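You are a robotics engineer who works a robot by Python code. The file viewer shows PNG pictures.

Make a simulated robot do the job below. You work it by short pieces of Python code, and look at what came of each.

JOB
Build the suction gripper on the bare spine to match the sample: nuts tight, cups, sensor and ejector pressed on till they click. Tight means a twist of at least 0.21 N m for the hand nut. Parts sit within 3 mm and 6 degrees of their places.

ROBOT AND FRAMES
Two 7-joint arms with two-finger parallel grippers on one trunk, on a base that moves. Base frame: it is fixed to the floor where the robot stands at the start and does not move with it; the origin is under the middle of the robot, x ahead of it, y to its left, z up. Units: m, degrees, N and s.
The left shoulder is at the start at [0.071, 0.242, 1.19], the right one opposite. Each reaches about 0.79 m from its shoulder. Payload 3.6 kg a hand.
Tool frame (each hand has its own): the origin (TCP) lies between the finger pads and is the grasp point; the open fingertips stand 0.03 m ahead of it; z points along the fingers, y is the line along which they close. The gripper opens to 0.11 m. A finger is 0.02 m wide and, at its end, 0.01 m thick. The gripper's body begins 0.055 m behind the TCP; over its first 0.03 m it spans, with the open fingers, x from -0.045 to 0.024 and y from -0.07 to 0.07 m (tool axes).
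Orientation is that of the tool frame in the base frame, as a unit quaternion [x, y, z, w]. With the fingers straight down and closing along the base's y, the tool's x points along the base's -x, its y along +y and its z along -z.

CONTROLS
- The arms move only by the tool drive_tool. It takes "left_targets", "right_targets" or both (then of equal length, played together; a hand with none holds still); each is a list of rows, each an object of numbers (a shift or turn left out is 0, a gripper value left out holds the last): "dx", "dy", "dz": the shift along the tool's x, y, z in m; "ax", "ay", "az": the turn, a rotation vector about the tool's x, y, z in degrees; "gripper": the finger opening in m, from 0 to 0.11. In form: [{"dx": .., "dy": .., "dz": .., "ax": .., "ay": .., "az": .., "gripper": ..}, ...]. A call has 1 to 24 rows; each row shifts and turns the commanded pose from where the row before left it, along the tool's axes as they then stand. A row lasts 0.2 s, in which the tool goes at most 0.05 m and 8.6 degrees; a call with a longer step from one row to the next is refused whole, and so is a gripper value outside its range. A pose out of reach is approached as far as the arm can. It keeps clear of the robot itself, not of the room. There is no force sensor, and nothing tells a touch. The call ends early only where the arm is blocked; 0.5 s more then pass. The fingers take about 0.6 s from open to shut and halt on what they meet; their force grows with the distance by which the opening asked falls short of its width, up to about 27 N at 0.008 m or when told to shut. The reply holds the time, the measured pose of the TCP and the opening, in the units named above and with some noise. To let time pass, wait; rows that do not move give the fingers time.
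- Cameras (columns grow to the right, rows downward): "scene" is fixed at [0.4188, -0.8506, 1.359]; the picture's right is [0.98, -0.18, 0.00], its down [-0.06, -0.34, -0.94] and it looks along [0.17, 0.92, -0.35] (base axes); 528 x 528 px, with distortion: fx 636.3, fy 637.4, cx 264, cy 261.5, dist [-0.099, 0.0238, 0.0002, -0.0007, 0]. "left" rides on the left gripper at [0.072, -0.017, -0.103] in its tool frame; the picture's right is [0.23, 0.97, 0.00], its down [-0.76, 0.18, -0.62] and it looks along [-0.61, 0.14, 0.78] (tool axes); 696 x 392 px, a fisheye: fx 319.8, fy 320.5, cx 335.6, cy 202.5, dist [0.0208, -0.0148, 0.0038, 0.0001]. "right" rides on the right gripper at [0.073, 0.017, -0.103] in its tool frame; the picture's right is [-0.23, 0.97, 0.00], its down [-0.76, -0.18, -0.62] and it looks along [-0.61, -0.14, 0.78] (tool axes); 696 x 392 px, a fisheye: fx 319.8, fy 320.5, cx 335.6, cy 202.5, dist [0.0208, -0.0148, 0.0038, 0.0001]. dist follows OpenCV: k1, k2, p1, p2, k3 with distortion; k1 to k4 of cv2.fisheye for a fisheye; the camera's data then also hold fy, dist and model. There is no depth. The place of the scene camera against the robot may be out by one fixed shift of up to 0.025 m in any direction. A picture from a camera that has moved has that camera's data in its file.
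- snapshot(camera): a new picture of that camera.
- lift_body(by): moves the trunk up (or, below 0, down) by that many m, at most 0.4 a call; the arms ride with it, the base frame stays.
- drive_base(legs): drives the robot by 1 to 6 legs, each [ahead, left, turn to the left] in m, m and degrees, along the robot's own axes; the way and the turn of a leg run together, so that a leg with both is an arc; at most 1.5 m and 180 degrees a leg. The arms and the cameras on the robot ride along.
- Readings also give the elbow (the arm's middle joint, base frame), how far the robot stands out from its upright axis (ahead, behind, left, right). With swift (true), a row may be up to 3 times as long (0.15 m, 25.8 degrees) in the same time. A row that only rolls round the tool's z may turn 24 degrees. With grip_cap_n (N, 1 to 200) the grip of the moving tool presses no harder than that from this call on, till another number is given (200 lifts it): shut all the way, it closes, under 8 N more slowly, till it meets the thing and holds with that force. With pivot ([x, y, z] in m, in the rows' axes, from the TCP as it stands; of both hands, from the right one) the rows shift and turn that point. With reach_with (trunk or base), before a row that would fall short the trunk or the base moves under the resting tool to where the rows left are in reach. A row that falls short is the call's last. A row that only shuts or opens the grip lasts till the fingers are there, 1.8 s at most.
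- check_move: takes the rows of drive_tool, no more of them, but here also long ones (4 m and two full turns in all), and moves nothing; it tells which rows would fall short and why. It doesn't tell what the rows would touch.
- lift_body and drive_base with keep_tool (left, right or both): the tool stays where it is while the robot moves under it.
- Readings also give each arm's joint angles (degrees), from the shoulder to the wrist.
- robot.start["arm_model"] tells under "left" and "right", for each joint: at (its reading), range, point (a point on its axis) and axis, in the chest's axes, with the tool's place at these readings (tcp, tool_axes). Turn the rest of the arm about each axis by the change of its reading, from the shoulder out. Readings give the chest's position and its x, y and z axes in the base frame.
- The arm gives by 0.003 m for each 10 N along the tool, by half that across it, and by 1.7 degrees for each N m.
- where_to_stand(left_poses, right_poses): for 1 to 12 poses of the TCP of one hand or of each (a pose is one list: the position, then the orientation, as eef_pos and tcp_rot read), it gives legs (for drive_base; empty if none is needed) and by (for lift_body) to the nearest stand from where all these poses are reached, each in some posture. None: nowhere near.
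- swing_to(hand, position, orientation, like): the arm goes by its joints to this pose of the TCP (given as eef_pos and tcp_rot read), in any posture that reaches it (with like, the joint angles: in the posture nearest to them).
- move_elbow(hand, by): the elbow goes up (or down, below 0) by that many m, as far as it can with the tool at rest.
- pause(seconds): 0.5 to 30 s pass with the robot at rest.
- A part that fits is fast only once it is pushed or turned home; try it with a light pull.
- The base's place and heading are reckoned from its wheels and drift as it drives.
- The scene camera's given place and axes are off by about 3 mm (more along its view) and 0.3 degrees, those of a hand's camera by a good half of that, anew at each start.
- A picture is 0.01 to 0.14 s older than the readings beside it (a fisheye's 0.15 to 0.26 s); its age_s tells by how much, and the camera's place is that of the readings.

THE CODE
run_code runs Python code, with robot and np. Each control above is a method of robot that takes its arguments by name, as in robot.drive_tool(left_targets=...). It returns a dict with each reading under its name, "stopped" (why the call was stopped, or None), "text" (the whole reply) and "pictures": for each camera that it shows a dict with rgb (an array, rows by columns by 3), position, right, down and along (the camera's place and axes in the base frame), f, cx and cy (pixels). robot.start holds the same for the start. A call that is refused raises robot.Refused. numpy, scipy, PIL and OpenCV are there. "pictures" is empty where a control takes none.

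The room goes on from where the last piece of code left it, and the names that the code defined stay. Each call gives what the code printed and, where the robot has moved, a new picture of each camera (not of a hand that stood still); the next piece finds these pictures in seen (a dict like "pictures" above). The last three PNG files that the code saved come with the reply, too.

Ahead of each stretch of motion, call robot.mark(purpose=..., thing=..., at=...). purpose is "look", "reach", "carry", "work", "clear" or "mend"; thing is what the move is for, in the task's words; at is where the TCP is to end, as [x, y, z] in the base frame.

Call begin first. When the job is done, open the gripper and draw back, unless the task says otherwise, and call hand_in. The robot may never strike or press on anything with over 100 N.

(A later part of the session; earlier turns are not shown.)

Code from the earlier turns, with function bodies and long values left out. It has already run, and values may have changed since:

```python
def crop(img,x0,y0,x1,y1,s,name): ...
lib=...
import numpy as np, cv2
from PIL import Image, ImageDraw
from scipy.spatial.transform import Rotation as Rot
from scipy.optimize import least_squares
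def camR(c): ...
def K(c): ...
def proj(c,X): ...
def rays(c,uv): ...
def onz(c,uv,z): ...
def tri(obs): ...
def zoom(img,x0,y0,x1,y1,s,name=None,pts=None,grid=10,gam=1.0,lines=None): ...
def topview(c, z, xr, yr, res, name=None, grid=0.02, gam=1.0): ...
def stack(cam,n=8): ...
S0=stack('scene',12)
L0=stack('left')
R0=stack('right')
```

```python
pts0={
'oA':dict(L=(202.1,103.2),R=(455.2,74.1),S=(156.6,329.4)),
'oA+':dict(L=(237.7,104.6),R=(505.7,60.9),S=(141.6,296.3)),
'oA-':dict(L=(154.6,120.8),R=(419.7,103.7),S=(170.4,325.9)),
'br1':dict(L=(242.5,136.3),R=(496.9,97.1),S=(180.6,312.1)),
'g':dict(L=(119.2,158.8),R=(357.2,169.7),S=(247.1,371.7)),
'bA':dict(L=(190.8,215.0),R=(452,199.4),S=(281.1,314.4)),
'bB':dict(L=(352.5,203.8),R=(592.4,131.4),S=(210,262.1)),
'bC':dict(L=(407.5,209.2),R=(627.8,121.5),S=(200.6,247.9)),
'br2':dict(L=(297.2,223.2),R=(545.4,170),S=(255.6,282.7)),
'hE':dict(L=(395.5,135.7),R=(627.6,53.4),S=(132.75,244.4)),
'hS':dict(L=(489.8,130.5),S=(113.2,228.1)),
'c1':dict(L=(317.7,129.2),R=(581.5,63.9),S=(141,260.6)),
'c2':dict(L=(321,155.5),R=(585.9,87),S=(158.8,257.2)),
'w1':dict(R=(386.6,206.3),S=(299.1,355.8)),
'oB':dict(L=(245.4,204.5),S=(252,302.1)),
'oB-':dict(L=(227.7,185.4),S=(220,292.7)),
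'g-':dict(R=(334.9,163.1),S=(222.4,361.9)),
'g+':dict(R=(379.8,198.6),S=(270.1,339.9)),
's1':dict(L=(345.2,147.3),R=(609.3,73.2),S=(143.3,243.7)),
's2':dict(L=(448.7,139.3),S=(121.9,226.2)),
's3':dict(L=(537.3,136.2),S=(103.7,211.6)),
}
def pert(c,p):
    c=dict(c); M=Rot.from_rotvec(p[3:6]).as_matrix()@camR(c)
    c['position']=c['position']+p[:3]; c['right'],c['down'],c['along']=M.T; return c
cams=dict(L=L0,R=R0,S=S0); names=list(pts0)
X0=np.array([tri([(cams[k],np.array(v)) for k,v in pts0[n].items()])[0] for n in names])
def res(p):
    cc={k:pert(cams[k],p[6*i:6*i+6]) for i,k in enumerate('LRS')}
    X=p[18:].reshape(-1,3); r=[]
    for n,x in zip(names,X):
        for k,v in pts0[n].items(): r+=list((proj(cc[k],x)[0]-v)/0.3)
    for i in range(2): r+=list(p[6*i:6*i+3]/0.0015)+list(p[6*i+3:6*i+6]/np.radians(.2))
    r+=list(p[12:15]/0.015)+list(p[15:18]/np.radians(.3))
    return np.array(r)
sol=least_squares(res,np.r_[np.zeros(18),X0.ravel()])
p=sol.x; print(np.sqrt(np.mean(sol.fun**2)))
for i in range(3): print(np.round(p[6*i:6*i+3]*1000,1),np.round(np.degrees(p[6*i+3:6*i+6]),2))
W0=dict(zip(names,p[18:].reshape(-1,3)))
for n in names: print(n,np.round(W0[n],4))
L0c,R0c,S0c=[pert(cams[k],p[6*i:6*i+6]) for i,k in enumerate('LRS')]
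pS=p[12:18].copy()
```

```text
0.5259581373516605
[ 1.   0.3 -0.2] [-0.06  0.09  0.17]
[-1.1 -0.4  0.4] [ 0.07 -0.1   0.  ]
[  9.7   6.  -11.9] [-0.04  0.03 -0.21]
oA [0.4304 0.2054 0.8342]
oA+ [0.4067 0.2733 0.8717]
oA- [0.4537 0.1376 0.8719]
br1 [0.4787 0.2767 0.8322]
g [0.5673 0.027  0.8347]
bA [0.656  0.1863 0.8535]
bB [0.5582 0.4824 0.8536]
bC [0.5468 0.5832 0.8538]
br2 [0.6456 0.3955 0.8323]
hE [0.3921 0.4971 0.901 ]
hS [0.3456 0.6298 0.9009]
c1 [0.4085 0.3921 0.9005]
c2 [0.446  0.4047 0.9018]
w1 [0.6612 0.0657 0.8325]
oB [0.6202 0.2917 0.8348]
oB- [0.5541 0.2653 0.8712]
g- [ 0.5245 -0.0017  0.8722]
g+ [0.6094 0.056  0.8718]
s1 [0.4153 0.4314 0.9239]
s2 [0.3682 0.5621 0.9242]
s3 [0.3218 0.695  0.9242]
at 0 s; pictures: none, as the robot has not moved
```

```python
ZT=0.8243
def sz(x,y,z): return np.round(onz(S0c,np.array([x,y]),z),4)
def bz(px,py): return (265+px/8,255+py/8)
print('bD',sz(*bz(141,93),0.8537))
print('br3',sz(*bz(345,119),0.8323)); print('br4',sz(*bz(515,274),0.8323))
print('w2',sz(*bz(1059,470),0.8323))
print('r1',sz(*bz(493,419),0.8537)); print('r2',sz(*bz(755,109),0.8537))
def hgt(c,xy,uv):
    f=lambda z: proj(c,[xy[0],xy[1],z[0]])[0]-uv
    s=least_squares(f,[0.85]); return round(s.x[0],4),np.round(s.fun,1)
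for z in(0.842,0.844,0.846):
    print('n1',sz(*bz(737,412),z),'n2',sz(*bz(921,260),z),'n3',sz(*bz(1214,521),z))
# bottoms
for n,q in dict(r1=(483,535),r2=(751,212),n2=(918,335),n3=(1210,602),bA=(128,597)).items(): print(n,'bottom',sz(*bz(*q),ZT))
# wood block
for q in[(514,861),(356,750),(952,722)]: print('blk',sz(*bz(*q),ZT))
b=sz(*bz(514,861),ZT); print(hgt(S0c,b,np.array(bz(516,780))))
zb=hgt(S0c,b,np.array(bz(516,780)))[0]
s=sz(*bz(540,690),zb); e=sz(*bz(773,624),zb); print('sensor',s,hgt(S0c,s,np.array(bz(547,475))),hgt(S0c,s,np.array(bz(545,520)))); print('ej',e,hgt(S0c,e,np.array(bz(783,441))),hgt(S0c,e,np.array(bz(777,538))))
def wid(X,px): return round(np.dot(X-S0c['position'],S0c['along'])*px/636.3*1000,1)
print('sensor d',wid(s,82/8),'ej d',wid(e,115/8),wid(e,83/8))
print('blue',wid(W0['bA'],178/8),wid(W0['bA'],148/8),wid(W0['bA'],100/8),'ring',wid(W0['br1'],84/7),'white',wid(W0['w1'],92/8))
r1=sz(*bz(493,419),0.8537); r2=sz(*bz(755,109),0.8537); print('red',wid(r1,124/8),wid(r2,108/8),wid(r2,90/8),wid(r2,68/8))
n3=sz(*bz(1214,521),0.844); print('nut',wid(n3,131/8))
print('post',wid(W0['g-'],69/7),wid(W0['g-'],26/7), hgt(S0c,W0['g-'],np.array((125+683/7,235+973/7))),hgt(S0c,W0['g-'],np.array((125+685/7,235+1040/7))))
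# sample
def a_(px,py): return np.array((180+px/8,125+py/8))
def b_(px,py): return np.array((560+px/6,130+py/6))
for n,(q1,q2) in dict(blue1=((596,315),(561,696)),blue2=((1025,267),(485,935)),red2=((719,196),(767,716)),ej=((688,339),(627,669)),nut=((813,420),(462,733)),plate=((549,750),(452,337))).items():
    print(n,tri([(S0c,a_(*q1)),(R0c,b_(*q2))]))
topview(S0c,ZT,(0.25,1.1),(-0.15,0.85),0.001,'a.png',grid=0.05)
```

```text
bD [0.7112 0.4247 0.8537]
br3 [0.7754 0.4489 0.8323]
br4 [0.7909 0.3316 0.8323]
w2 [0.8852 0.1903 0.8323]
r1 [0.7462 0.1996 0.8537]
r2 [0.8724 0.3814 0.8537]
n1 [0.8126 0.217  0.842 ] n2 [0.8899 0.2984 0.842 ] n3 [0.9014 0.1376 0.842 ]
n1 [0.8111 0.2128 0.844 ] n2 [0.888  0.2939 0.844 ] n3 [0.8995 0.1337 0.844 ]
n1 [0.8096 0.2085 0.846 ] n2 [0.8862 0.2893 0.846 ] n3 [0.8976 0.1298 0.846 ]
r1 bottom [0.7446 0.1987 0.8243]
r2 bottom [0.8722 0.3796 0.8243]
n2 bottom [0.8875 0.291  0.8243]
n3 bottom [0.8995 0.1318 0.8243]
bA bottom [0.6555 0.1827 0.8243]
blk [0.7083 0.0476 0.8243]
blk [0.6883 0.101  0.8243]
blk [0.8198 0.088  0.8243]
(np.float64(0.8433), array([0.2, 0. ]))
sensor [0.7242 0.0852 0.8433] (np.float64(0.8937), array([0.3, 0. ])) (np.float64(0.8833), array([0.3, 0. ]))
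ej [0.7833 0.1052 0.8433] (np.float64(0.8873), array([0.1, 0. ])) (np.float64(0.8642), array([0.1, 0. ]))
sensor d 17.5 ej d 25.1 18.1
blue 40.6 33.8 22.8 ring 23.0 white 19.1
red 29.0 29.2 24.4 18.4
nut 29.8
post 14.8 5.6 (np.float64(0.8514), array([ 0., -0.])) (np.float64(0.8346), array([ 0., -0.]))
blue1 (array([0.66680898, 0.52075778, 1.0616479 ]), [[0.0, -0.0], [-0.0, -0.0]])
blue2 (array([0.80133175, 0.56865966, 1.06173815]), [[0.1, -0.4], [-0.2, -0.3]])
red2 (array([0.73599263, 0.69377972, 1.06175837]), [[0.1, -0.2], [-0.1, -0.2]])
ej (array([0.70999632, 0.60904402, 1.03572876]), [[0.1, -0.3], [-0.2, -0.3]])
nut (array([0.73315096, 0.54496722, 1.02296305]), [[-0.2, 0.4], [0.2, 0.3]])
plate (array([0.66476575, 0.5964124 , 0.9146605 ]), [[-0.1, 0.2], [0.1, 0.2]])
at 0 s; pictures: a.png
```

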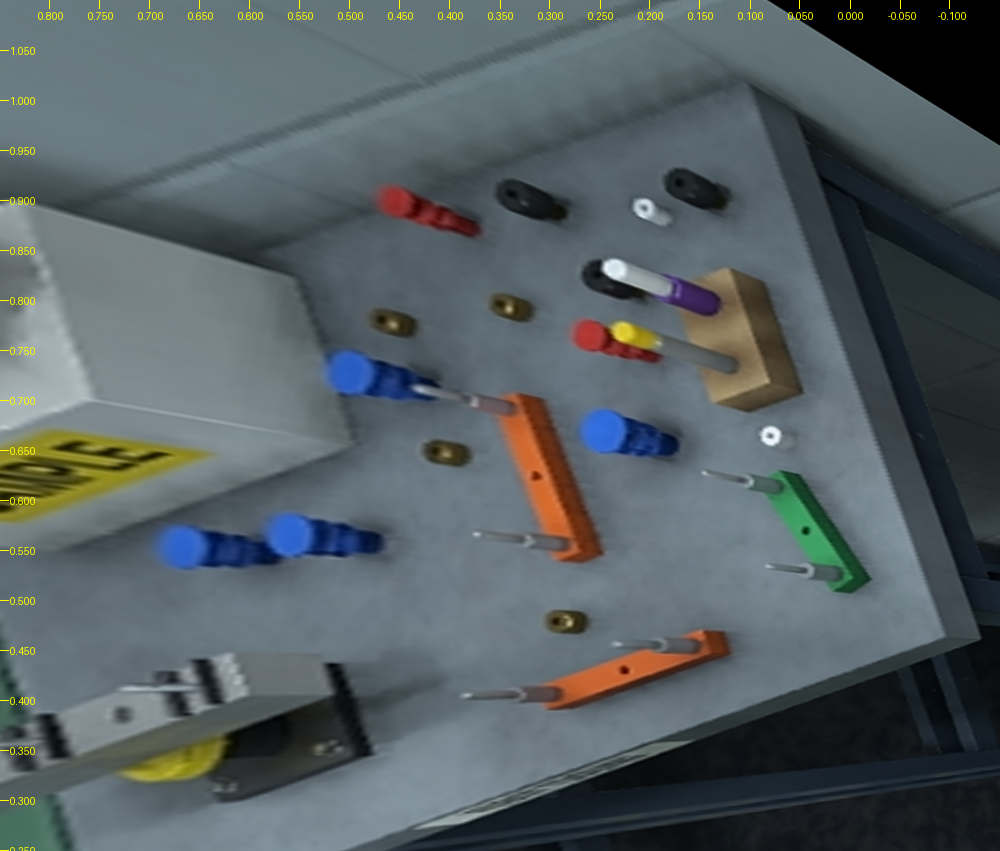

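```python
import time; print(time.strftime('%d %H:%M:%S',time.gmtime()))
TH=np.radians(19.5); U=np.array([np.cos(TH),np.sin(TH),0]); V=np.array([-np.sin(TH),np.cos(TH),0]); Z=np.array([0,0,1.])
parts=dict(oA=W0['oA'],oB=W0['oB'],g=W0['g'],br1=W0['br1'],br2=W0['br2'],br3=[.7754,.4489,.8323],br4=[.7909,.3316,.8323],w1=W0['w1'],w2=[.8852,.1903,.8323],
 bA=W0['bA'],bB=W0['bB'],bC=W0['bC'],bD=[.7112,.4247,.8537],r1=[.7462,.1996,.8537],r2=[.8724,.3814,.8537],n1=[.8107,.2117,.8443],n2=[.8877,.293,.8443],n3=[.8993,.133,.8443],sen=[.7242,.0852,.8937],ej=[.7833,.1052,.8873])
parts={k:np.array(v) for k,v in parts.items()}
for k,v in list(parts.items())+[(k,W0[k]) for k in('s1','s2','s3')]: print(k,np.round([v@U,v@V,v[2]],3))
def Rdown(yaw,tilt=0):
    # yaw (deg): direction that tool -x points to; tilt: fingers lean that way
    return Rot.from_euler('z',yaw,degrees=True)*Rot.from_euler('y',-tilt,degrees=True)*Rot.from_quat([0,1,0,0])
def pose(p,yaw=19.5,tilt=0,dz=0.02): return [float(x) for x in list(np.array(p)+[0,0,dz])+list(Rdown(yaw,tilt).as_quat())]
def ws(**k):
    r=robot.where_to_stand(**k); return r['text'] if isinstance(r,dict) else r
for n in['oA','oB','g','bA','r1','n1','n2','n3','r2']:
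    print(n,'L',ws(left_poses=[pose(parts[n])])); print(n,'R',ws(right_poses=[pose(parts[n])]))
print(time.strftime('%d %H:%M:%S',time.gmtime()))
```

```text
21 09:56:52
oA [0.474 0.05  0.834]
oB [0.682 0.068 0.835]
g [ 0.544 -0.164  0.835]
br1 [0.544 0.101 0.832]
br2 [0.741 0.157 0.832]
br3 [0.881 0.164 0.832]
br4 [0.856 0.049 0.832]
w1 [ 0.645 -0.159  0.833]
w2 [ 0.898 -0.116  0.832]
bA [ 0.681 -0.043  0.853]
bB [0.687 0.268 0.854]
bC [0.71  0.367 0.854]
bD [0.812 0.163 0.854]
r1 [ 0.77  -0.061  0.854]
r2 [0.95  0.068 0.854]
n1 [ 0.835 -0.071  0.844]
n2 [ 0.935 -0.02   0.844]
n3 [ 0.892 -0.175  0.844]
sen [ 0.711 -0.161  0.894]
ej [ 0.773 -0.162  0.887]
s1 [0.536 0.268 0.924]
s2 [0.535 0.407 0.924]
s3 [0.535 0.548 0.924]
oA L legs: []
by: 0.0
oA R legs: [[0.075, 0.075, 0.0]]
by: -0.1
oB L legs: []
by: -0.2
oB R legs: [[0.225, 0.225, 0.0]]
by: 0.0
g L legs: []
by: -0.2
g R legs: [[0.075, 0.0, 0.0]]
by: -0.1
bA L legs: [[0.075, 0.0, 0.0]]
by: -0.1
bA R legs: [[0.225, 0.15, 0.0]]
by: 0.0
r1 L legs: [[0.225, 0.075, 0.0]]
by: 0.0
r1 R legs: [[0.225, 0.225, 0.0], [0.0, 0.0, 15.0]]
by: 0.0
n1 L legs: [[0.225, 0.075, 0.0], [0.0, 0.0, -15.0]]
by: 0.0
n1 R legs: [[0.225, 0.15, 0.0], [0.0, 0.0, 30.0]]
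by: 0.0
n2 L legs: [[0.225, 0.075, 0.0], [0.0, 0.0, -30.0]]
by: -0.1
n2 R legs: [[0.225, 0.15, 0.0], [0.0, 0.0, 60.0]]
by: 0.0
n3 L legs: [[0.225, 0.075, 0.0], [0.0, 0.0, -30.0]]
by: -0.1
n3 R legs: [[0.225, 0.075, 0.0], [0.0, 0.0, 60.0]]
by: 0.0
r2 L legs: [[0.225, 0.075, 0.0], [0.0, 0.0, -30.0]]
by: -0.1
r2 R legs: [[0.225, 0.225, 0.0], [0.0, 0.0, 60.0]]
by: 0.0
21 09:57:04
at 0 s; pictures: scene
```

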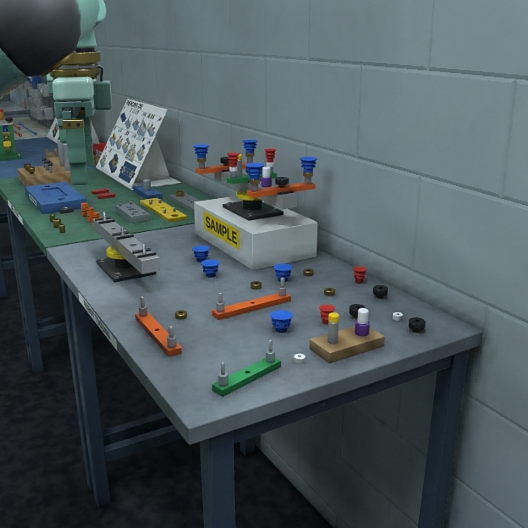

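```python
def uv(u,v,z): return U*u+V*v+Z*z
def wsr(**k):
    r=robot.where_to_stand(**k)
    if r.get('legs') is None: return r['text']
    x=np.zeros(3);h=0
    for a,l,t in r['legs']:
        x+=Rot.from_euler('z',h,degrees=True).apply([a,l,0]); h+=t
    return r['legs'],r['by'],'uv',np.round([x@U,x@V],3),'h',h-19.5
sp=[uv(.465,.268,.96),uv(.605,.268,.96),uv(.465,.548,.96),uv(.605,.548,.96)]
far=[parts[k] for k in('n3','r2','n2','br3','w1','bC','br1')]
for yaw in(19.5,-30,60):
    print(yaw,'L',wsr(left_poses=[pose(p,yaw) for p in sp+far]))
    print(yaw,'R',wsr(right_poses=[pose(p,yaw) for p in sp+far]))
for u in(1.0,1.05,1.1,1.15):
    print(u,wsr(left_poses=[pose(uv(u,0.1,.9))]))
print(wsr(left_poses=[pose(uv(.9,0.4,.9))],right_poses=[pose(uv(.9,-0.08,.9))]))
print(wsr(left_poses=[pose(uv(.95,0.4,.9))],right_poses=[pose(uv(.95,-0.08,.9))]))
print(wsr(left_poses=[pose(uv(1.0,0.4,.9))],right_poses=[pose(uv(1.0,-0.08,.9))]))
```

```text
19.5 L ([[0.15, 0.225, 0.0], [0.0, 0.0, -90.0]], 0.1, 'uv', array([0.217, 0.162]), 'h', -109.5)
19.5 R ([[0.225, 0.15, 0.0], [0.0, 0.0, 90.0]], 0.1, 'uv', array([0.262, 0.066]), 'h', 70.5)
-30 L ([[0.225, 0.225, 0.0], [0.0, 0.0, -90.0]], 0.1, 'uv', array([0.287, 0.137]), 'h', -109.5)
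-30 R ([[0.225, 0.15, 0.0], [0.0, 0.0, 90.0]], 0.1, 'uv', array([0.262, 0.066]), 'h', 70.5)
60 L ([[0.15, 0.225, 0.0], [0.0, 0.0, -90.0]], 0.1, 'uv', array([0.217, 0.162]), 'h', -109.5)
60 R ([[0.225, 0.15, 0.0], [0.0, 0.0, 90.0]], 0.1, 'uv', array([0.262, 0.066]), 'h', 70.5)
1.0 ([[0.225, 0.225, 0.0], [0.0, 0.0, -60.0]], 0.0, 'uv', array([0.287, 0.137]), 'h', -79.5)
1.05 ([[0.225, 0.3, 0.0], [0.0, 0.0, -60.0]], 0.0, 'uv', array([0.312, 0.208]), 'h', -79.5)
1.1 ([[0.225, 0.3, 0.0], [0.0, 0.0, -60.0]], 0.0, 'uv', array([0.312, 0.208]), 'h', -79.5)
1.15 legs: None
by: None
([[0.225, 0.375, 0.0], [0.0, 0.0, 15.0]], 0.0, 'uv', array([0.337, 0.278]), 'h', -4.5)
legs: None
by: None
legs: None
by: None
at 0 s; pictures: scene
```

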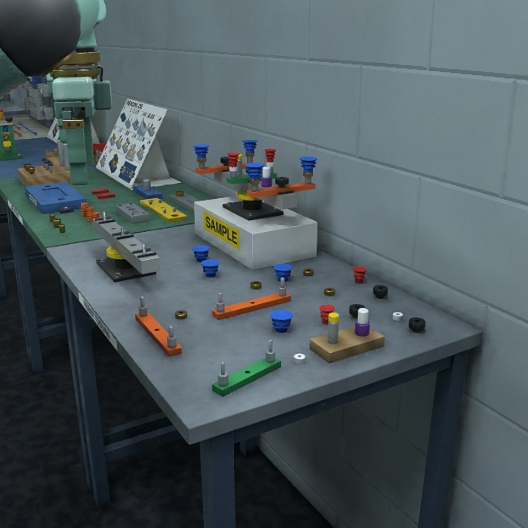

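```python
for p in([1.1,-1.0,.9],[1.2,-0.6,.9],[1.15,0,.9],[-1.2,0,.9],[0,-1.3,.9],[0,1.3,.9],[0.8,0.8,.9]):
    print(p,wsr(left_poses=[pose(p,0)]))
AM=robot.start['arm_model']
def fk(hand,q,allp=False):
    m=AM[hand]; T=np.eye(4); P=[]
    for i in range(7):
        a=np.array(m['axis'][i]); a/=np.linalg.norm(a); p=np.array(m['point'][i])
        P.append(T[:3,:3]@p+T[:3,3])
        R=Rot.from_rotvec(a*np.radians(q[i]-m['at'][i])).as_matrix()
        Ti=np.eye(4); Ti[:3,:3]=R; Ti[:3,3]=p-R@p; T=T@Ti
    R=T[:3,:3]@np.array(m['tool_axes']).T; t=T[:3,:3]@np.array(m['tcp'])+T[:3,3]
    return (t,R,np.array(P)) if allp else (t,R)
for h in('left','right'):
    t,R,Pj=fk(h,np.zeros(7),True); print(h,np.round(t,3),np.round(R,2),np.round(Pj,3),sep='\n')
m=AM['left']
for i in range(6):
    a,b=np.array(m['axis'][i]),np.array(m['axis'][i+1]); n=np.cross(a,b)
    print(i,np.degrees(np.arccos(a@b)).round(1),abs((np.array(m['point'][i+1])-m['point'][i])@n/np.linalg.norm(n)).round(4))
```

```text
[1.1, -1.0, 0.9] ([[0.525, -1.125, 0.0]], -0.1, 'uv', array([ 0.119, -1.236]), 'h', -19.5)
[1.2, -0.6, 0.9] ([[0.9, -0.45, 0.0]], 0.0, 'uv', array([ 0.698, -0.725]), 'h', -19.5)
[1.15, 0, 0.9] ([[0.9, -0.45, 0.0]], 0.0, 'uv', array([ 0.698, -0.725]), 'h', -19.5)
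[-1.2, 0, 0.9] ([[-0.825, -0.075, 0.0]], 0.0, 'uv', array([-0.803,  0.205]), 'h', -19.5)
[0, -1.3, 0.9] ([[0.225, -1.2, 0.0]], 0.0, 'uv', array([-0.188, -1.206]), 'h', -19.5)
[0, 1.3, 0.9] ([[-0.075, 0.6, 0.0]], 0.0, 'uv', array([0.13 , 0.591]), 'h', -19.5)
[0.8, 0.8, 0.9] ([[0.15, 0.45, 0.0], [0.0, 0.0, -30.0]], 0.0, 'uv', array([0.292, 0.374]), 'h', -49.5)
left
[ 0.02   0.242 -0.79 ]
[[-1. -0.  0.]
 [-0.  1.  0.]
 [-0.  0. -1.]]
[[ 0.02   0.173  0.   ]
 [ 0.02   0.242  0.   ]
 [ 0.02   0.242 -0.093]
 [ 0.049  0.242 -0.312]
 [ 0.02   0.242 -0.404]
 [ 0.02   0.242 -0.6  ]
 [ 0.02   0.242 -0.655]]
right
[ 0.02  -0.242 -0.79 ]
[[-1. -0.  0.]
 [-0.  1.  0.]
 [-0.  0. -1.]]
[[ 0.02  -0.174  0.   ]
 [ 0.02  -0.242  0.   ]
 [ 0.02  -0.242 -0.093]
 [ 0.049 -0.242 -0.312]
 [ 0.02  -0.242 -0.404]
 [ 0.02  -0.242 -0.6  ]
 [ 0.02  -0.242 -0.655]]
0 90.0 0.0001
1 90.0 0.0
2 90.0 0.0291
3 90.0 0.0292
4 60.0 0.0
5 60.0 0.0
at 0 s; pictures: scene
```

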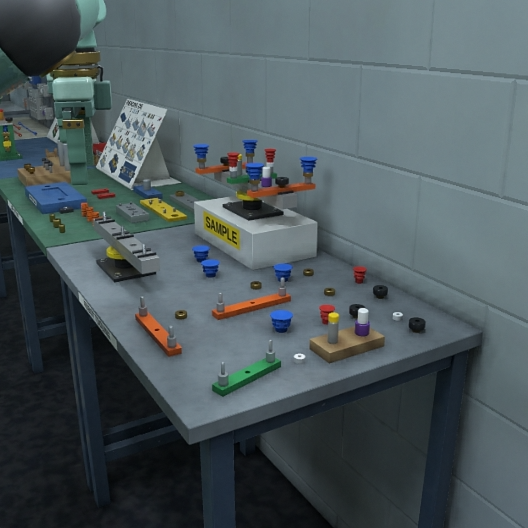

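```python
from scipy.spatial.transform import Slerp
ST=robot.start
def cur(hand,r=None):
    r=r or ST; return np.array(r[hand+'_eef_pos']),Rot.from_quat(r[hand+'_tcp_rot'])
def rel_row(p0,R0_,p1,R1,g=None):
    d=R0_.inv().apply(p1-p0); a=(R0_.inv()*R1).as_rotvec(degrees=True)
    row=dict(dx=d[0],dy=d[1],dz=d[2],ax=a[0],ay=a[1],az=a[2])
    if g is not None: row['gripper']=g
    return {k:float(v) for k,v in row.items()}
def chk(hand,poses,start=None):
    p,R=start or cur(hand); rows=[]
    for q,Q in poses: rows.append(rel_row(p,R,q,Q)); p,R=q,Q
    return robot.check_move(**{hand+'_targets':rows})
def virt(bu,bv,h,dz):
    Rb=Rot.from_euler('z',h+19.5,degrees=True); o=uv(bu,bv,dz)
    return lambda p,yaw,tilt=0:(Rb.inv().apply(np.array(p)-o),Rb.inv()*Rdown(19.5+yaw,tilt))
f=virt(0.2,0.11,60,0.07)
for n,yaw in dict(oB=0,g=15,w1=0,n1=0,n2=0,n3=0,r2=0,br3=90,bD=90,bC=0,br2=0,br1=0,sen=0).items():
    p=parts[n]
    seq=[f(uv(.6,.27,1.05),0),f(p+[0,0,.14],yaw),f(p+[0,0,.025],yaw),f(p+[0,0,.14],yaw),f(uv(.6,.27,1.03),0),f(uv(.607,.548,1.03),0),f(uv(.607,.548,.97),0),f(uv(.463,.268,1.03),0),f(uv(.463,.268,.96),0)]
    r=chk('right',seq); print(n,r['text'][:400])
print(r.keys())
zoom(S0,20,0,150,200,5,'a.png',gam=0.8)
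```

```text
oB right hand would fall short: row 2, 5, 8, 9 (row 2: joint 4 at its end (1 is at the shoulder); short by 0.149 m and 0.0 degrees; another posture of the arm reaches the last pose; with reach_with the robot looks for a place from which the rows are in reach)
g right hand would fall short: row 2, 3, 4, 5, 8, 9 (row 2: joint 4 at its end (1 is at the shoulder); short by 0.411 m and 14.0 degrees; another posture of the arm reaches the last pose; with reach_with the robot looks for a place from which the rows are in reach)
w1 right hand would fall short: row 2, 3, 4, 5, 8, 9 (row 2: joint 4 at its end (1 is at the shoulder); short by 0.398 m and 0.0 degrees; another posture of the arm reaches the last pose; with reach_with the robot looks for a place from which the rows are in reach)
n1 right hand would fall short: row 8, 9 (row 8: joint 4 at its end (1 is at the shoulder); short by 0.024 m and 0.0 degrees; another posture of the arm reaches the last pose; with reach_with the robot looks for a place from which the rows are in reach)
n2 right hand would fall short: row 8, 9 (row 8: joint 4 at its end (1 is at the shoulder); short by 0.024 m and 0.0 degrees; another posture of the arm reaches the last pose; with reach_with the robot looks for a place from which the rows are in reach)
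n3 right hand would fall short: row 2, 3, 4, 5, 8, 9 (row 2: joint 7 at its end (1 is at the shoulder); short by 0.069 m and 0.0 degrees; another posture of the arm reaches the last pose; with reach_with the robot looks for a place from which the rows are in reach)
r2 right hand would fall short: row 8, 9 (row 8: joint 4 at its end (1 is at the shoulder); short by 0.024 m and 0.0 degrees; another posture of the arm reaches the last pose; with reach_with the robot looks for a place from which the rows are in reach)
br3 right hand would fall short: row 2, 3, 4, 5, 8, 9 (row 2: joint 7 at its end (1 is at the shoulder); short by 0.124 m and 36.0 degrees; another posture of the arm reaches the last pose; with reach_with the robot looks for a place from which the rows are in reach)
bD right hand would fall short: row 2, 3, 4, 5, 6, 7, 8, 9 (row 2: joint 7 at its end (1 is at the shoulder); short by 0.089 m and 33.0 degrees; another posture of the arm reaches the last pose; with reach_with the robot looks for a place from which the rows are in reach)
bC right hand would fall short: row 8, 9 (row 8: joint 4 at its end (1 is at the shoulder); short by 0.022 m and 0.0 degrees; another posture of the arm reaches the last pose; with reach_with the robot looks for a place from which the rows are in reach)
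br2 right hand would fall short: row 8, 9 (row 8: joint 4 at its end (1 is at the shoulder); short by 0.022 m and 0.0 degrees; another posture of the arm reaches the last pose; with reach_with the robot looks for a place from which the rows are in reach)
br1 right hand would fall short: row 2, 3, 4, 5, 8, 9 (row 2: joint 4 at its end (1 is at the shoulder); short by 0.162 m and 0.0 degrees; another posture of the arm reaches the last pose; with reach_with the robot looks for a place from which the rows are in reach)
sen right hand would fall short: row 2, 3, 4, 5, 8, 9 (row 2: joint 4 at its end (1 is at the shoulder); short by 0.397 m and 0.0 degrees; another posture of the arm reaches the last pose; with reach_with the robot looks for a place from which the rows are in reach)
dict_keys(['stopped', 'text', 'right hand would fall short', 'pictures'])
at 0 s; pictures: scene, a.png
```

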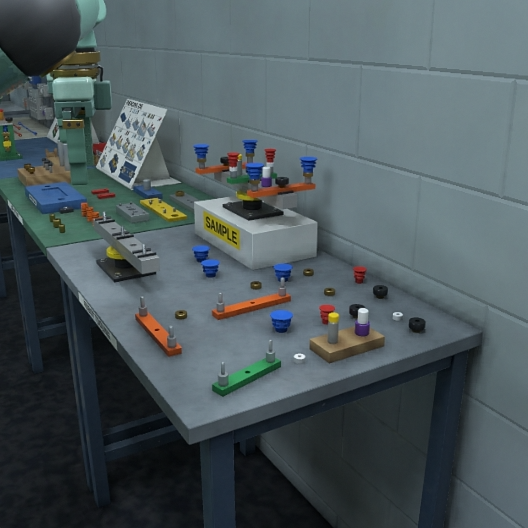

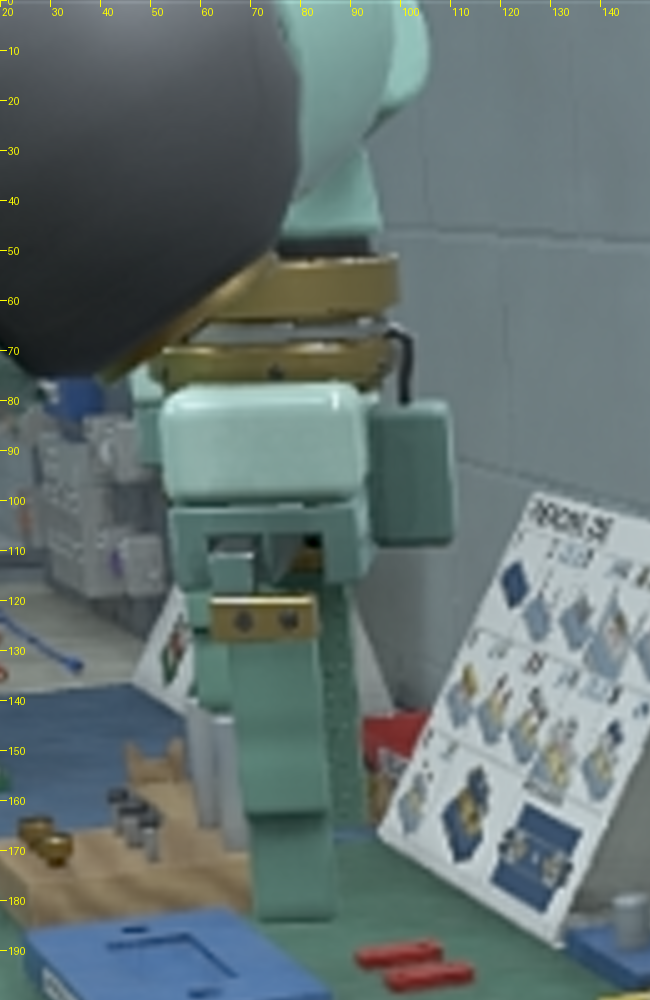

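```python
def fk_fast(hand):
    m=AM[hand]; t0,R0z,Pj=fk(hand,np.zeros(7),True)
    # axes at zero
    T=np.eye(3); ax=[]
    for i in range(7):
        a=np.array(m['axis'][i]); a/=np.linalg.norm(a); ax.append(T@a); T=T@Rot.from_rotvec(a*np.radians(-m['at'][i])).as_matrix()
    ax=np.array(ax); Ks=[np.array([[0,-a[2],a[1]],[a[2],0,-a[0]],[-a[1],a[0],0]]) for a in ax]; K2=[k@k for k in Ks]
    def f(q):
        R=np.eye(3); t=np.zeros(3); P=np.zeros((7,3)); A=np.zeros((7,3))
        for i in range(7):
            P[i]=R@Pj[i]+t; A[i]=R@ax[i]; th=np.radians(q[i]); Ri=np.eye(3)+np.sin(th)*Ks[i]+(1-np.cos(th))*K2[i]
            t=t+R@(Pj[i]-Ri@Pj[i]); R=R@Ri
        return R@t0+t,R@R0z,P,A
    return f
FK={h:fk_fast(h) for h in('left','right')}
RNG=np.array(AM['left']['range'])
def ik(hand,p,R,q0,it=120,center=0.3):
    q=np.array(q0,float); mid=RNG.mean(1); half=(RNG[:,1]-RNG[:,0])/2
    for k in range(it):
        t,Rm,P,A=FK[hand](q); e=np.r_[p-t,0.3*Rot.from_matrix(R@Rm.T).as_rotvec()]
        J=np.r_[np.cross(A,t-P).T,0.3*A.T]; Ji=J.T@np.linalg.inv(J@J.T+1e-4*np.eye(6))
        x=(q-mid)/half; g=-center*x**5*(k<it-15)
        dq=Ji@e+(np.eye(7)-Ji@J)@g*0.3
        dq*=min(1,0.25/(np.abs(dq).max()+1e-9)); q=np.clip(q+np.degrees(dq),RNG[:,0],RNG[:,1])
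    t,Rm,P,A=FK[hand](q)
    return q,np.linalg.norm(p-t)+0.3*Rot.from_matrix(R@Rm.T).magnitude(),P
def chest(bu,bv,h,z,pitch=6,x=0.045):
    Rb=Rot.from_euler('z',h+19.5,degrees=True); return uv(bu,bv,z)+Rb.apply([x,0,0]),(Rb*Rot.from_euler('y',pitch,degrees=True)).as_matrix()
def ikw(hand,ch,p,R,q0): 
    q,e,P=ik(hand,ch[1].T@(p-ch[0]),ch[1].T@R.as_matrix(),q0); el=ch[1]@P[3]+ch[0]
    return q,e,np.array([el@U,el@V,el[2]])
ch=chest(0.195,0.075,60,1.31)
T2=dict(s1n=uv(.463,.268,1.0),s1=uv(.535,.268,.95),s3=uv(.535,.548,.95),s3f=uv(.607,.548,.98),**{k:parts[k]*[1,1,0]+[0,0,.86] for k in('n1','n2','n3','w1','g','oB','br3','bC')})
for br,q0 in dict(A=[90,40,-60,80,-90,90,-123],B=[90,40,-60,80,20,-90,-15]).items():
    for n,p in T2.items():
        q,e,el=ikw('right',ch,p,Rdown(19.5+0),q0); print(br,n,np.round(q),round(e,4),np.round(el,2))
for px in[(146,176),(284,60),(236,250),(305,95)]: 
    X=onz(R0c,np.array(px),0.15); print(np.round([X@U,X@V],2))
```

```text
A s1n [  92.   37. -114.  135. -137.   88.  -45.] 0.0 [0.71 0.15 1.28]
A s1 [  81.   50. -110.  126. -142.   85.  -62.] 0.0 [0.73 0.08 1.24]
A s3 [  84.    3. -105.   48. -112.   83.  -98.] 0.0 [0.58 0.28 1.24]
A s3f [  87.    7. -104.   42. -110.   87. -111.] 0.0 [0.6  0.27 1.25]
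A n1 [  26.   94.  -84.   85.  -81.   32. -147.] 0.0 [ 0.71 -0.14  1.3 ]
A n2 [  35.   78.  -73.   54.  -86.   57. -169.] 0.0 [ 0.72 -0.09  1.23]
A n3 [   5.   89.  -73.   57.  -39.   40. -172.] 0.1307 [ 0.71 -0.14  1.27]
A w1 [  75.  115. -147.  115. -146.   24.  -96.] 0.0106 [ 0.63 -0.24  1.33]
A g [  94.  147. -147.  127. -157.   47. -129.] 0.1409 [ 0.47 -0.3   1.29]
A oB [  29.   86.  -78.  118. -142.   53.  -87.] 0.0 [ 0.72 -0.12  1.26]
A br3 [  60.   66.  -90.   65. -106.   63. -138.] 0.0 [ 0.74 -0.02  1.22]
A bC [  73.   40. -103.   72. -119.   69. -102.] 0.0 [0.71 0.12 1.2 ]
B s1n [  -1.  -23.   -6.  136.   29. -164.  110.] 0.1655 [0.33 0.07 1.02]
B s1 [   5.  -23.    7.  126.   46. -164.  112.] 0.0303 [0.35 0.09 1.02]
B s3 [  56.  -10.  -26.   48.   55. -120.  126.] 0.0 [0.51 0.26 1.13]
B s3f [  62.   -8.  -12.   42.   47. -121.  116.] 0.0 [0.53 0.27 1.16]
B n1 [ -16.   31.   47.   85.   74. -112.   55.] 0.0 [ 0.56 -0.15  1.06]
B n2 [  10.   44.   33.   54.   65. -104.   45.] 0.0 [ 0.65 -0.07  1.1 ]
B n3 [ -11.   42.   56.   57.   69. -103.   30.] 0.0 [ 0.61 -0.15  1.1 ]
B w1 [ -37.   -0.   61.  115.   72. -110.   43.] 0.0 [ 0.36 -0.18  1.07]
B g [-50. -15.  56. 125.  67. -96.  35.] 0.0 [ 0.26 -0.17  1.12]
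B oB [ -20.   17.   26.  118.   68. -123.   89.] 0.0 [ 0.47 -0.13  1.03]
B br3 [  25.   26.   25.   65.   52. -116.   67.] 0.0 [0.62 0.03 1.06]
B bC [  31.    3.    7.   72.   42. -121.   94.] 0.0 [0.53 0.14 1.04]
[ 0.42 -1.21]
[ 0.4  -0.33]
[ 1.03 -1.16]
[ 0.55 -0.35]
at 0 s; pictures: none, as the robot has not moved
```

```python
def rx(a): c,s=np.cos(a),np.sin(a); return np.array([[1,0,0],[0,c,-s],[0,s,c]])
def axes0(hand):
    return FK[hand](np.zeros(7))[3]
print(np.round(axes0('left'),3)); print(np.round(axes0('right'),3))
def rotv(a,th):
    th=np.atleast_1d(th); Km=np.array([[0,-a[2],a[1]],[a[2],0,-a[0]],[-a[1],a[0],0]])
    return np.eye(3)+np.sin(th)[:,None,None]*Km+(1-np.cos(th))[:,None,None]*(Km@Km)
def three(Rm,a1,a2,a3,sg):
    # Rm[n]=rot(a1)rot(a2)rot(a3)
    y=Rm@a3; c=a1@a2; s_=a2@a3
    d=y@a1; al=(d-c*s_)/(1-c*c); be=(s_-c*d)/(1-c*c); g2=(1-al**2-be**2-2*al*be*c)/(1-c*c)
    ok=g2>=0; m=al[:,None]*a1+be[:,None]*a2+sg*np.sqrt(np.maximum(g2,0))[:,None]*np.cross(a1,a2)
    def ang(a,u,v):
        u=u-np.outer(u@a,a); v=v-np.outer(v@a,a); return np.arctan2(np.cross(u,v)@a,(u*v).sum(1))
    t2=ang(a2,np.tile(a3,(len(m),1)),m); t1=ang(a1,m,y)
    R3=np.swapaxes(rotv(a1,t1)@rotv(a2,t2),1,2)@Rm; e=np.cross(a3,[0.3,0.5,0.8]); t3=ang(a3,np.tile(e,(len(m),1)),R3@e)
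    return np.degrees(np.c_[t1,t2,t3]),ok
GEO={}
for h in('left','right'):
    t0,Rz,P0,A0=FK[h](np.zeros(7)); q4=np.arange(2,150,0.25); Wp=np.array([FK[h]([0,0,0,a,0,0,0])[2][5]-P0[1] for a in q4])
    GEO[h]=(t0,Rz,P0,A0,q4,Wp,np.linalg.norm(Wp,axis=1))
PSI=np.radians(np.arange(0,360,6))
def scan(hand,ch,p,R,br):
    t0,Rz,P0,A0,q4,Wp,D=GEO[hand]; Rc=ch[1].T@R.as_matrix(); pc=ch[1].T@(p-ch[0]); w=pc-Rc[:,2]*0.19-P0[1]; d=np.linalg.norm(w)
    k0=np.argmax(D)
    if d>D[k0] or d<D[-1]: return None
    a4=np.interp(-d,-D[k0:],q4[k0:]); w0=np.array([np.interp(a4,q4,Wp[:,i]) for i in range(3)])
    Ra=Rot.align_vectors([w],[w0])[0].as_matrix(); Rs=rotv(w/d,PSI)@Ra
    Rw=np.swapaxes(Rs@rotv(A0[3],np.radians(a4)),1,2)@Rc@Rz.T
    qw,ok=three(Rw,A0[4],A0[5],A0[6],1)
    if np.sign(np.median(qw[:,1]))!=br: qw,ok=three(Rw,A0[4],A0[5],A0[6],-1)
    out=[]
    el=(Rs@(P0[3]-P0[1])+P0[1]); elw=el@ch[1].T+ch[0]
    for sg in(1,-1):
        qs,_=three(Rs,A0[0],A0[1],A0[2],sg); q=np.c_[qs,np.full(len(qs),a4),qw]
        m=np.minimum(q-RNG[:,0],RNG[:,1]-q); m[:,3]=min(144-a4,a4-22)*2; m=m.min(1); m[~ok]=-99
        out.append(np.c_[m,q,elw,el])
    return np.vstack(out)
def best(hand,ch,p,yaws,br,tilt=0,zmin=1.08):
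    b=None
    for y in yaws:
        o=scan(hand,ch,p,Rdown(19.5+y,tilt),br)
        if o is None: continue
        o=o[o[:,10]>zmin]
        if len(o)==0: continue
        r=o[np.argmax(o[:,0])]
        if b is None or r[0]>b[0][0]: b=(r,y)
    return b
def Pk(k,z=None): return parts[k]*[1,1,0]+[0,0,z or 0.86]
TG=dict(s1n=(uv(.463,.268,1.01),[-45,0,45,90],0),s1=(uv(.535,.268,.97),[0],0),s3=(uv(.535,.548,.95),[0,45,90],0),s3f=(uv(.607,.548,.98),[0,45,90],0),
 n2=(Pk('n2'),[0],0),n3=(Pk('n3'),[-30,0],0),r2=(Pk('r2',.87),[0],20),w1=(Pk('w1',.9),[-60,-30,0],0),br3=(Pk('br3'),[90],0),bC=(Pk('bC',.87),[0],0),sen=(Pk('sen',.95),[-45,0],0))
res_=[]
for hand,hs in(('right',[30,45,60,75]),('left',[-30,-45,-60,-75,-90])):
  for br in(1,-1):
    for h in hs:
      for us,vs,z in[(u,v,z) for u in(.40,.43,.46) for v in(-.02,.01,.04) for z in(1.15,1.22,1.29,1.36)]:
        sy=-.242 if hand=='right' else .242; c,s=np.cos(np.radians(h)),np.sin(np.radians(h))
        bu=us-.065*c+sy*s; bv=vs-.065*s-sy*c; ch=chest(bu,bv,h,z); ms=[]
        for n,(p,ys,tl) in TG.items():
            b=best(hand,ch,p,ys,br,tl); ms.append(-99 if b is None else b[0][0])
            if ms[-1]<-50: break
        if min(ms)>-50: res_.append((min(ms),hand,br,h,us,vs,z,round(bu,3),round(bv,3),np.round(ms).astype(int).tolist()))
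res_.sort(key=lambda r:-r[0]); print(list(TG))
seen_=set()
for r in res_:
    if r[1:4] in seen_: continue
    seen_.add(r[1:4]); print(round(r[0]),r[1:])
```

```text
[[ 0.    -1.    -0.   ]
 [ 1.     0.     0.   ]
 [-0.    -0.     1.   ]
 [-0.    -1.    -0.   ]
 [-0.    -0.     1.   ]
 [-0.    -0.866  0.5  ]
 [-0.    -0.     1.   ]]
[[ 0.    -1.    -0.   ]
 [-1.     0.    -0.   ]
 [ 0.     0.    -1.   ]
 [-0.    -1.    -0.   ]
 [ 0.     0.    -1.   ]
 [ 0.    -0.866 -0.5  ]
 [ 0.     0.    -1.   ]]
['s1n', 's1', 's3', 's3f', 'n2', 'n3', 'r2', 'w1', 'br3', 'bC', 'sen']
26 ('left', -1, -30, 0.46, 0.01, 1.36, np.float64(0.283), np.float64(-0.167), [26, 27, 33, 28, 57, 54, 83, 56, 54, 51, 59])
25 ('left', -1, -45, 0.46, 0.01, 1.36, np.float64(0.243), np.float64(-0.115), [26, 25, 33, 28, 57, 63, 78, 56, 55, 46, 59])
21 ('left', -1, -60, 0.46, 0.01, 1.36, np.float64(0.218), np.float64(-0.055), [26, 25, 21, 27, 57, 63, 66, 56, 54, 46, 59])
21 ('right', 1, 60, 0.46, 0.01, 1.36, np.float64(0.218), np.float64(0.075), [24, 23, 21, 26, 44, 42, 41, 28, 41, 41, 38])
19 ('left', 1, -60, 0.46, 0.01, 1.36, np.float64(0.218), np.float64(-0.055), [26, 26, 21, 27, 38, 34, 53, 19, 64, 46, 31])
19 ('right', 1, 75, 0.46, 0.01, 1.36, np.float64(0.209), np.float64(0.01), [24, 24, 33, 27, 41, 38, 48, 19, 41, 46, 43])
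18 ('left', 1, -45, 0.46, 0.01, 1.36, np.float64(0.243), np.float64(-0.115), [26, 40, 33, 28, 34, 34, 44, 18, 70, 33, 29])
17 ('left', 1, -30, 0.46, 0.01, 1.36, np.float64(0.283), np.float64(-0.167), [26, 37, 33, 28, 28, 33, 40, 17, 63, 43, 27])
16 ('right', 1, 45, 0.4, 0.01, 1.29, np.float64(0.183), np.float64(0.135), [16, 29, 16, 17, 32, 45, 37, 36, 52, 44, 38])
15 ('left', -1, -75, 0.46, 0.01, 1.36, np.float64(0.209), np.float64(0.01), [26, 34, 18, 15, 58, 63, 61, 56, 50, 37, 59])
15 ('left', 1, -75, 0.46, 0.01, 1.36, np.float64(0.209), np.float64(0.01), [26, 34, 17, 15, 37, 40, 56, 21, 41, 37, 33])
15 ('left', 1, -90, 0.46, 0.04, 1.36, np.float64(0.218), np.float64(0.105), [15, 30, 20, 17, 31, 42, 43, 27, 28, 33, 44])
15 ('left', -1, -90, 0.46, 0.04, 1.36, np.float64(0.218), np.float64(0.105), [15, 30, 20, 18, 55, 51, 47, 63, 45, 33, 52])
14 ('right', -1, 75, 0.43, 0.04, 1.36, np.float64(0.179), np.float64(0.04), [16, 15, 45, 50, 16, 14, 69, 48, 65, 62, 44])
14 ('right', -1, 45, 0.4, 0.01, 1.29, np.float64(0.183), np.float64(0.135), [16, 14, 16, 17, 32, 45, 80, 36, 66, 53, 38])
14 ('right', -1, 60, 0.43, 0.04, 1.36, np.float64(0.188), np.float64(0.105), [16, 15, 32, 36, 16, 14, 74, 42, 65, 61, 39])
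5 ('right', 1, 30, 0.43, 0.04, 1.36, np.float64(0.253), np.float64(0.217), [16, 19, 5, 8, 16, 13, 40, 34, 49, 37, 46])
5 ('right', -1, 30, 0.43, 0.04, 1.36, np.float64(0.253), np.float64(0.217), [16, 15, 5, 8, 16, 13, 72, 51, 61, 41, 46])
at 0 s; pictures: none, as the robot has not moved
```

```python
def T(p,z,yaw,tilt=0): return (np.array([p[0],p[1],z]),Rdown(19.5+yaw,tilt))
s1,s2,s3=W0['s1'],W0['s2'],W0['s3']
for y0,y1 in((90,0),(-90,0),(90,180),(-90,-180)):
  for tgt,nm in((s3,'s3'),(s1,'s1')):
    seq=[T(parts['oA'],.96,y0),T(parts['oA'],.858,y0),T(parts['oA'],1.0,y0),T(tgt,1.0,y1),T(tgt,.935,y1),T(tgt,1.0,y1)]
    print(y0,y1,nm,chk('left',seq)['text'][:330])
seq=[T(parts['oA'],.96,-90),T(parts['oA'],.858,-90),T(parts['oA'],1.0,-90),T(s3,1.0,0),T(s3,.935,0),T(s3,1.0,0),T(parts['oB'],.98,2),T(parts['oB'],.858,2),T(parts['oB'],.98,2),T(s1,1.0,0),T(s1,.935,0),T(s1,1.0,0),T(parts['br1'],.95,0),T(parts['br1'],.856,0),T(parts['br1'],1.0,0),T(s3+.072*U,1.0,0)]
print(chk('left',seq)['text'])
seq=[T(parts['oA'],.96,90),T(parts['oA'],.858,90),T(parts['oA'],1.0,90)]+seq[3:]
print(chk('left',seq)['text'])
ch0=(np.array(ST['chest position']),np.array(ST['chest axes']).T)
for n,(p,R) in dict(oA90=T(parts['oA'],.858,90),oAm90=T(parts['oA'],.858,-90),s3=T(s3,.935,0),s1=T(s1,.935,0),oB=T(parts['oB'],.858,0)).items():
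    q,e,el=ikw('left',ch0,p,R,ST['left_joint angles']); print(n,np.round(q),round(e,4),np.round(el,2))
```

```text
90 0 s3 left hand would fall short: row 1, 2, 3 (row 1: joint 2, 7 at its end (1 is at the shoulder); short by 0.032 m and 10.0 degrees; another posture of the arm reaches the last pose; with reach_with the robot looks for a place from which the rows are in reach)
90 0 s1 left hand would fall short: row 1, 2, 3 (row 1: joint 2, 7 at its end (1 is at the shoulder); short by 0.032 m and 10.0 degrees; another posture of the arm reaches the last pose; with reach_with the robot looks for a place from which the rows are in reach)
-90 0 s3 every row is in reach
-90 0 s1 every row is in reach
90 180 s3 left hand would fall short: row 1, 2, 3, 4, 5, 6 (row 1: joint 2, 7 at its end (1 is at the shoulder); short by 0.032 m and 10.0 degrees; another posture of the arm reaches the last pose; with reach_with the robot looks for a place from which the rows are in reach)
90 180 s1 left hand would fall short: row 1, 2, 3, 4, 5, 6 (row 1: joint 2, 7 at its end (1 is at the shoulder); short by 0.032 m and 10.0 degrees; another posture of the arm reaches the last pose; with reach_with the robot looks for a place from which the rows are in reach)
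-90 -180 s3 every row is in reach
-90 -180 s1 every row is in reach
left hand would fall short: row 7, 8, 9 (row 7: joint 1, 2 at its end (1 is at the shoulder); short by 0.019 m and 0.0 degrees; another posture of the arm reaches the last pose; with reach_with the robot looks for a place from which the rows are in reach)
left hand would fall short: row 1, 2, 3 (row 1: joint 2, 7 at its end (1 is at the shoulder); short by 0.032 m and 10.0 degrees; another posture of the arm reaches the last pose; with reach_with the robot looks for a place from which the rows are in reach)
oA90 [-53. 147.  13. 114. 108. -18. 172.] 0.1309 [0.43 0.28 1.29]
oAm90 [-66. 147.  40. 111. 104. -55.  16.] 0.0 [0.45 0.26 1.24]
s3 [ 53.  95. -63.  71. 125. -88.  21.] 0.0 [0.26 0.5  1.2 ]
s1 [-34. 115.  17. 108. 119. -68.  66.] 0.0 [0.35 0.43 1.27]
oB [-66. 147.  40.  57. 145. -65.  55.] 0.1971 [0.45 0.26 1.24]
at 0 s; pictures: scene
```

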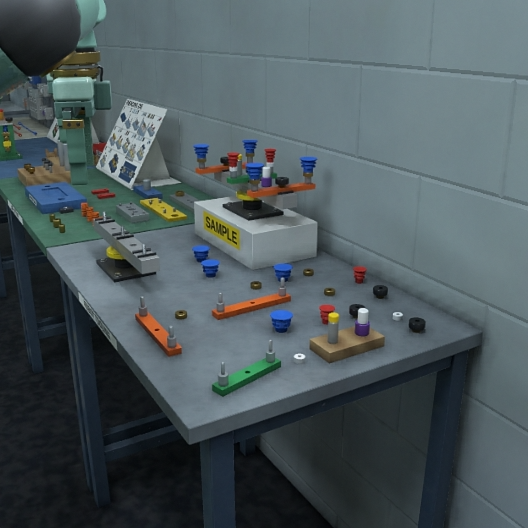

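```python
r=robot.snapshot(camera='left'); print(r.keys())
p,R=T(parts['oA'],.99,-90)
o=scan('left',ch0,p,R,-1); o=o[(o[:,0]>15)]
for r_ in o: print(np.round(r_[:8]),np.round(r_[8:11],2))
def simswing(hand,ch,q0,q1):
    for s in np.linspace(0,1,11):
        t,Rm,P,A=FK[hand](np.array(q0)*(1-s)+np.array(q1)*s); tw=ch[1]@t+ch[0]
        print(round(s,1),np.round(tw,3),'zaxis',np.round(ch[1]@Rm[:,2],2),'elbow',np.round(ch[1]@P[3]+ch[0],2))
```

```text
dict_keys(['stopped', 'text', 'taken', 'pictures'])
[  17.   67.   43.  -53.  118.  135. -147.   53.] [0.29 0.44 1.08]
[  28.   73.   45.  -61.  118.  130. -136.   47.] [0.29 0.45 1.1 ]
[  37.   79.   48.  -69.  118.  127. -127.   42.] [0.29 0.45 1.13]
[  39.   86.   49.  -78.  118.  125. -119.   37.] [0.29 0.46 1.15]
[  40.   94.   50.  -87.  118.  124. -111.   33.] [0.29 0.46 1.17]
[  41.  101.   50.  -96.  118.  123. -104.   30.] [0.29 0.46 1.2 ]
[  42.  109.   49. -105.  118.  122.  -97.   27.] [0.3  0.46 1.23]
[  34.  116.   47. -113.  118.  122.  -90.   23.] [0.3  0.45 1.25]
[  26.  122.   45. -121.  118.  123.  -83.   20.] [0.3  0.44 1.27]
[  18.  128.   42. -129.  118.  124.  -77.   17.] [0.29 0.43 1.3 ]
at 0 s; pictures: none, as the robot has not moved
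```

```python
qL=[94,50,-87,118,124,-111,33]
simswing('left',ch0,ST['left_joint angles'],qL)
```

```text
0.0 [0.292 0.389 1.189] zaxis [ 0.  0. -1.] elbow [0.02 0.49 1.38]
0.1 [0.297 0.406 1.165] zaxis [ 0.03 -0.09 -1.  ] elbow [0.02 0.51 1.34]
0.2 [0.306 0.412 1.135] zaxis [ 0.03 -0.17 -0.99] elbow [0.03 0.53 1.3 ]
0.3 [0.32  0.406 1.105] zaxis [ 0.03 -0.23 -0.97] elbow [0.04 0.55 1.26]
0.4 [0.336 0.391 1.076] zaxis [ 0.01 -0.28 -0.96] elbow [0.07 0.55 1.22]
0.5 [0.354 0.367 1.051] zaxis [-0.02 -0.3  -0.95] elbow [0.1  0.55 1.19]
0.6 [0.372 0.337 1.03 ] zaxis [-0.05 -0.3  -0.95] elbow [0.14 0.55 1.17]
0.7 [0.389 0.302 1.015] zaxis [-0.07 -0.27 -0.96] elbow [0.18 0.53 1.16]
0.8 [0.404 0.268 1.003] zaxis [-0.07 -0.2  -0.98] elbow [0.22 0.52 1.16]
0.9 [0.416 0.235 0.995] zaxis [-0.06 -0.11 -0.99] elbow [0.26 0.49 1.16]
1.0 [0.427 0.206 0.99 ] zaxis [-0.01 -0.   -1.  ] elbow [0.29 0.46 1.18]
at 0 s; pictures: none, as the robot has not moved
```

```python
LOG=[]   # (hand, reading pose, camera)
def fl(x): return [float(v) for v in x]
def show(r,hand):
    print('t',r['time'],'stopped',r['stopped'],np.round(r[hand+'_eef_pos'],4),'gap',r[hand+'_finger_gap'],'q',r[hand+'_joint angles'],'chest',r['chest position'],'out',r['stands out'])
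p,R=T(parts['oA'],.99,-90.4)
robot.mark(purpose='reach',thing='orange bar',at=fl(p))
r=robot.swing_to(hand='left',position=fl(p),orientation=fl(R.as_quat()),like=qL)
print(r['text']); LAST=r
CMD={'left':(p,R),'right':cur('right')}
L1=stack('left',6); print(L1['position'])
LOG.append(('left',cur('left',ST),L0)); LOG.append(('left',cur('left',r),L1))
zoom(L1,0,0,696,392,2,'a.png',grid=50,gam=0.7)
```

```text
time: 3.0
left_eef_pos: [0.4313, 0.2056, 0.9895]
left_tcp_rot: [0.58, 0.815, 0.0, 0.0]
left_finger_gap: 0.1097
left_joint angles: [94.9, 49.8, -87.9, 117.7, 123.5, -110.5, 32.8]
left_elbow: [0.2951, 0.4633, 1.1773]
right_eef_pos: [0.3463, 0.0402, 1.1895]
right_tcp_rot: [0.001, 1.0, 0.0, -0.001]
right_finger_gap: 0.1101
right_joint angles: [130.5, 6.5, -87.4, 98.2, -93.4, 111.2, -123.4]
right_elbow: [0.3344, -0.2503, 1.3562]
trunk travel left (down, up): [-0.306, 0.457]
robot x, y, heading: [-0.0001, -0.0014, -0.1]
stands out: [0.501, 0.27, 0.524, 0.309]
chest position: [0.0522, 0.001, 1.1917]
chest axes: [[0.9897, -0.0001, -0.1429], [0.0, 1.0, -0.0001], [0.1429, 0.0001, 0.9897]]
[0.3912 0.2678 1.0928]
at 3 s; pictures: scene, left, a.png
```

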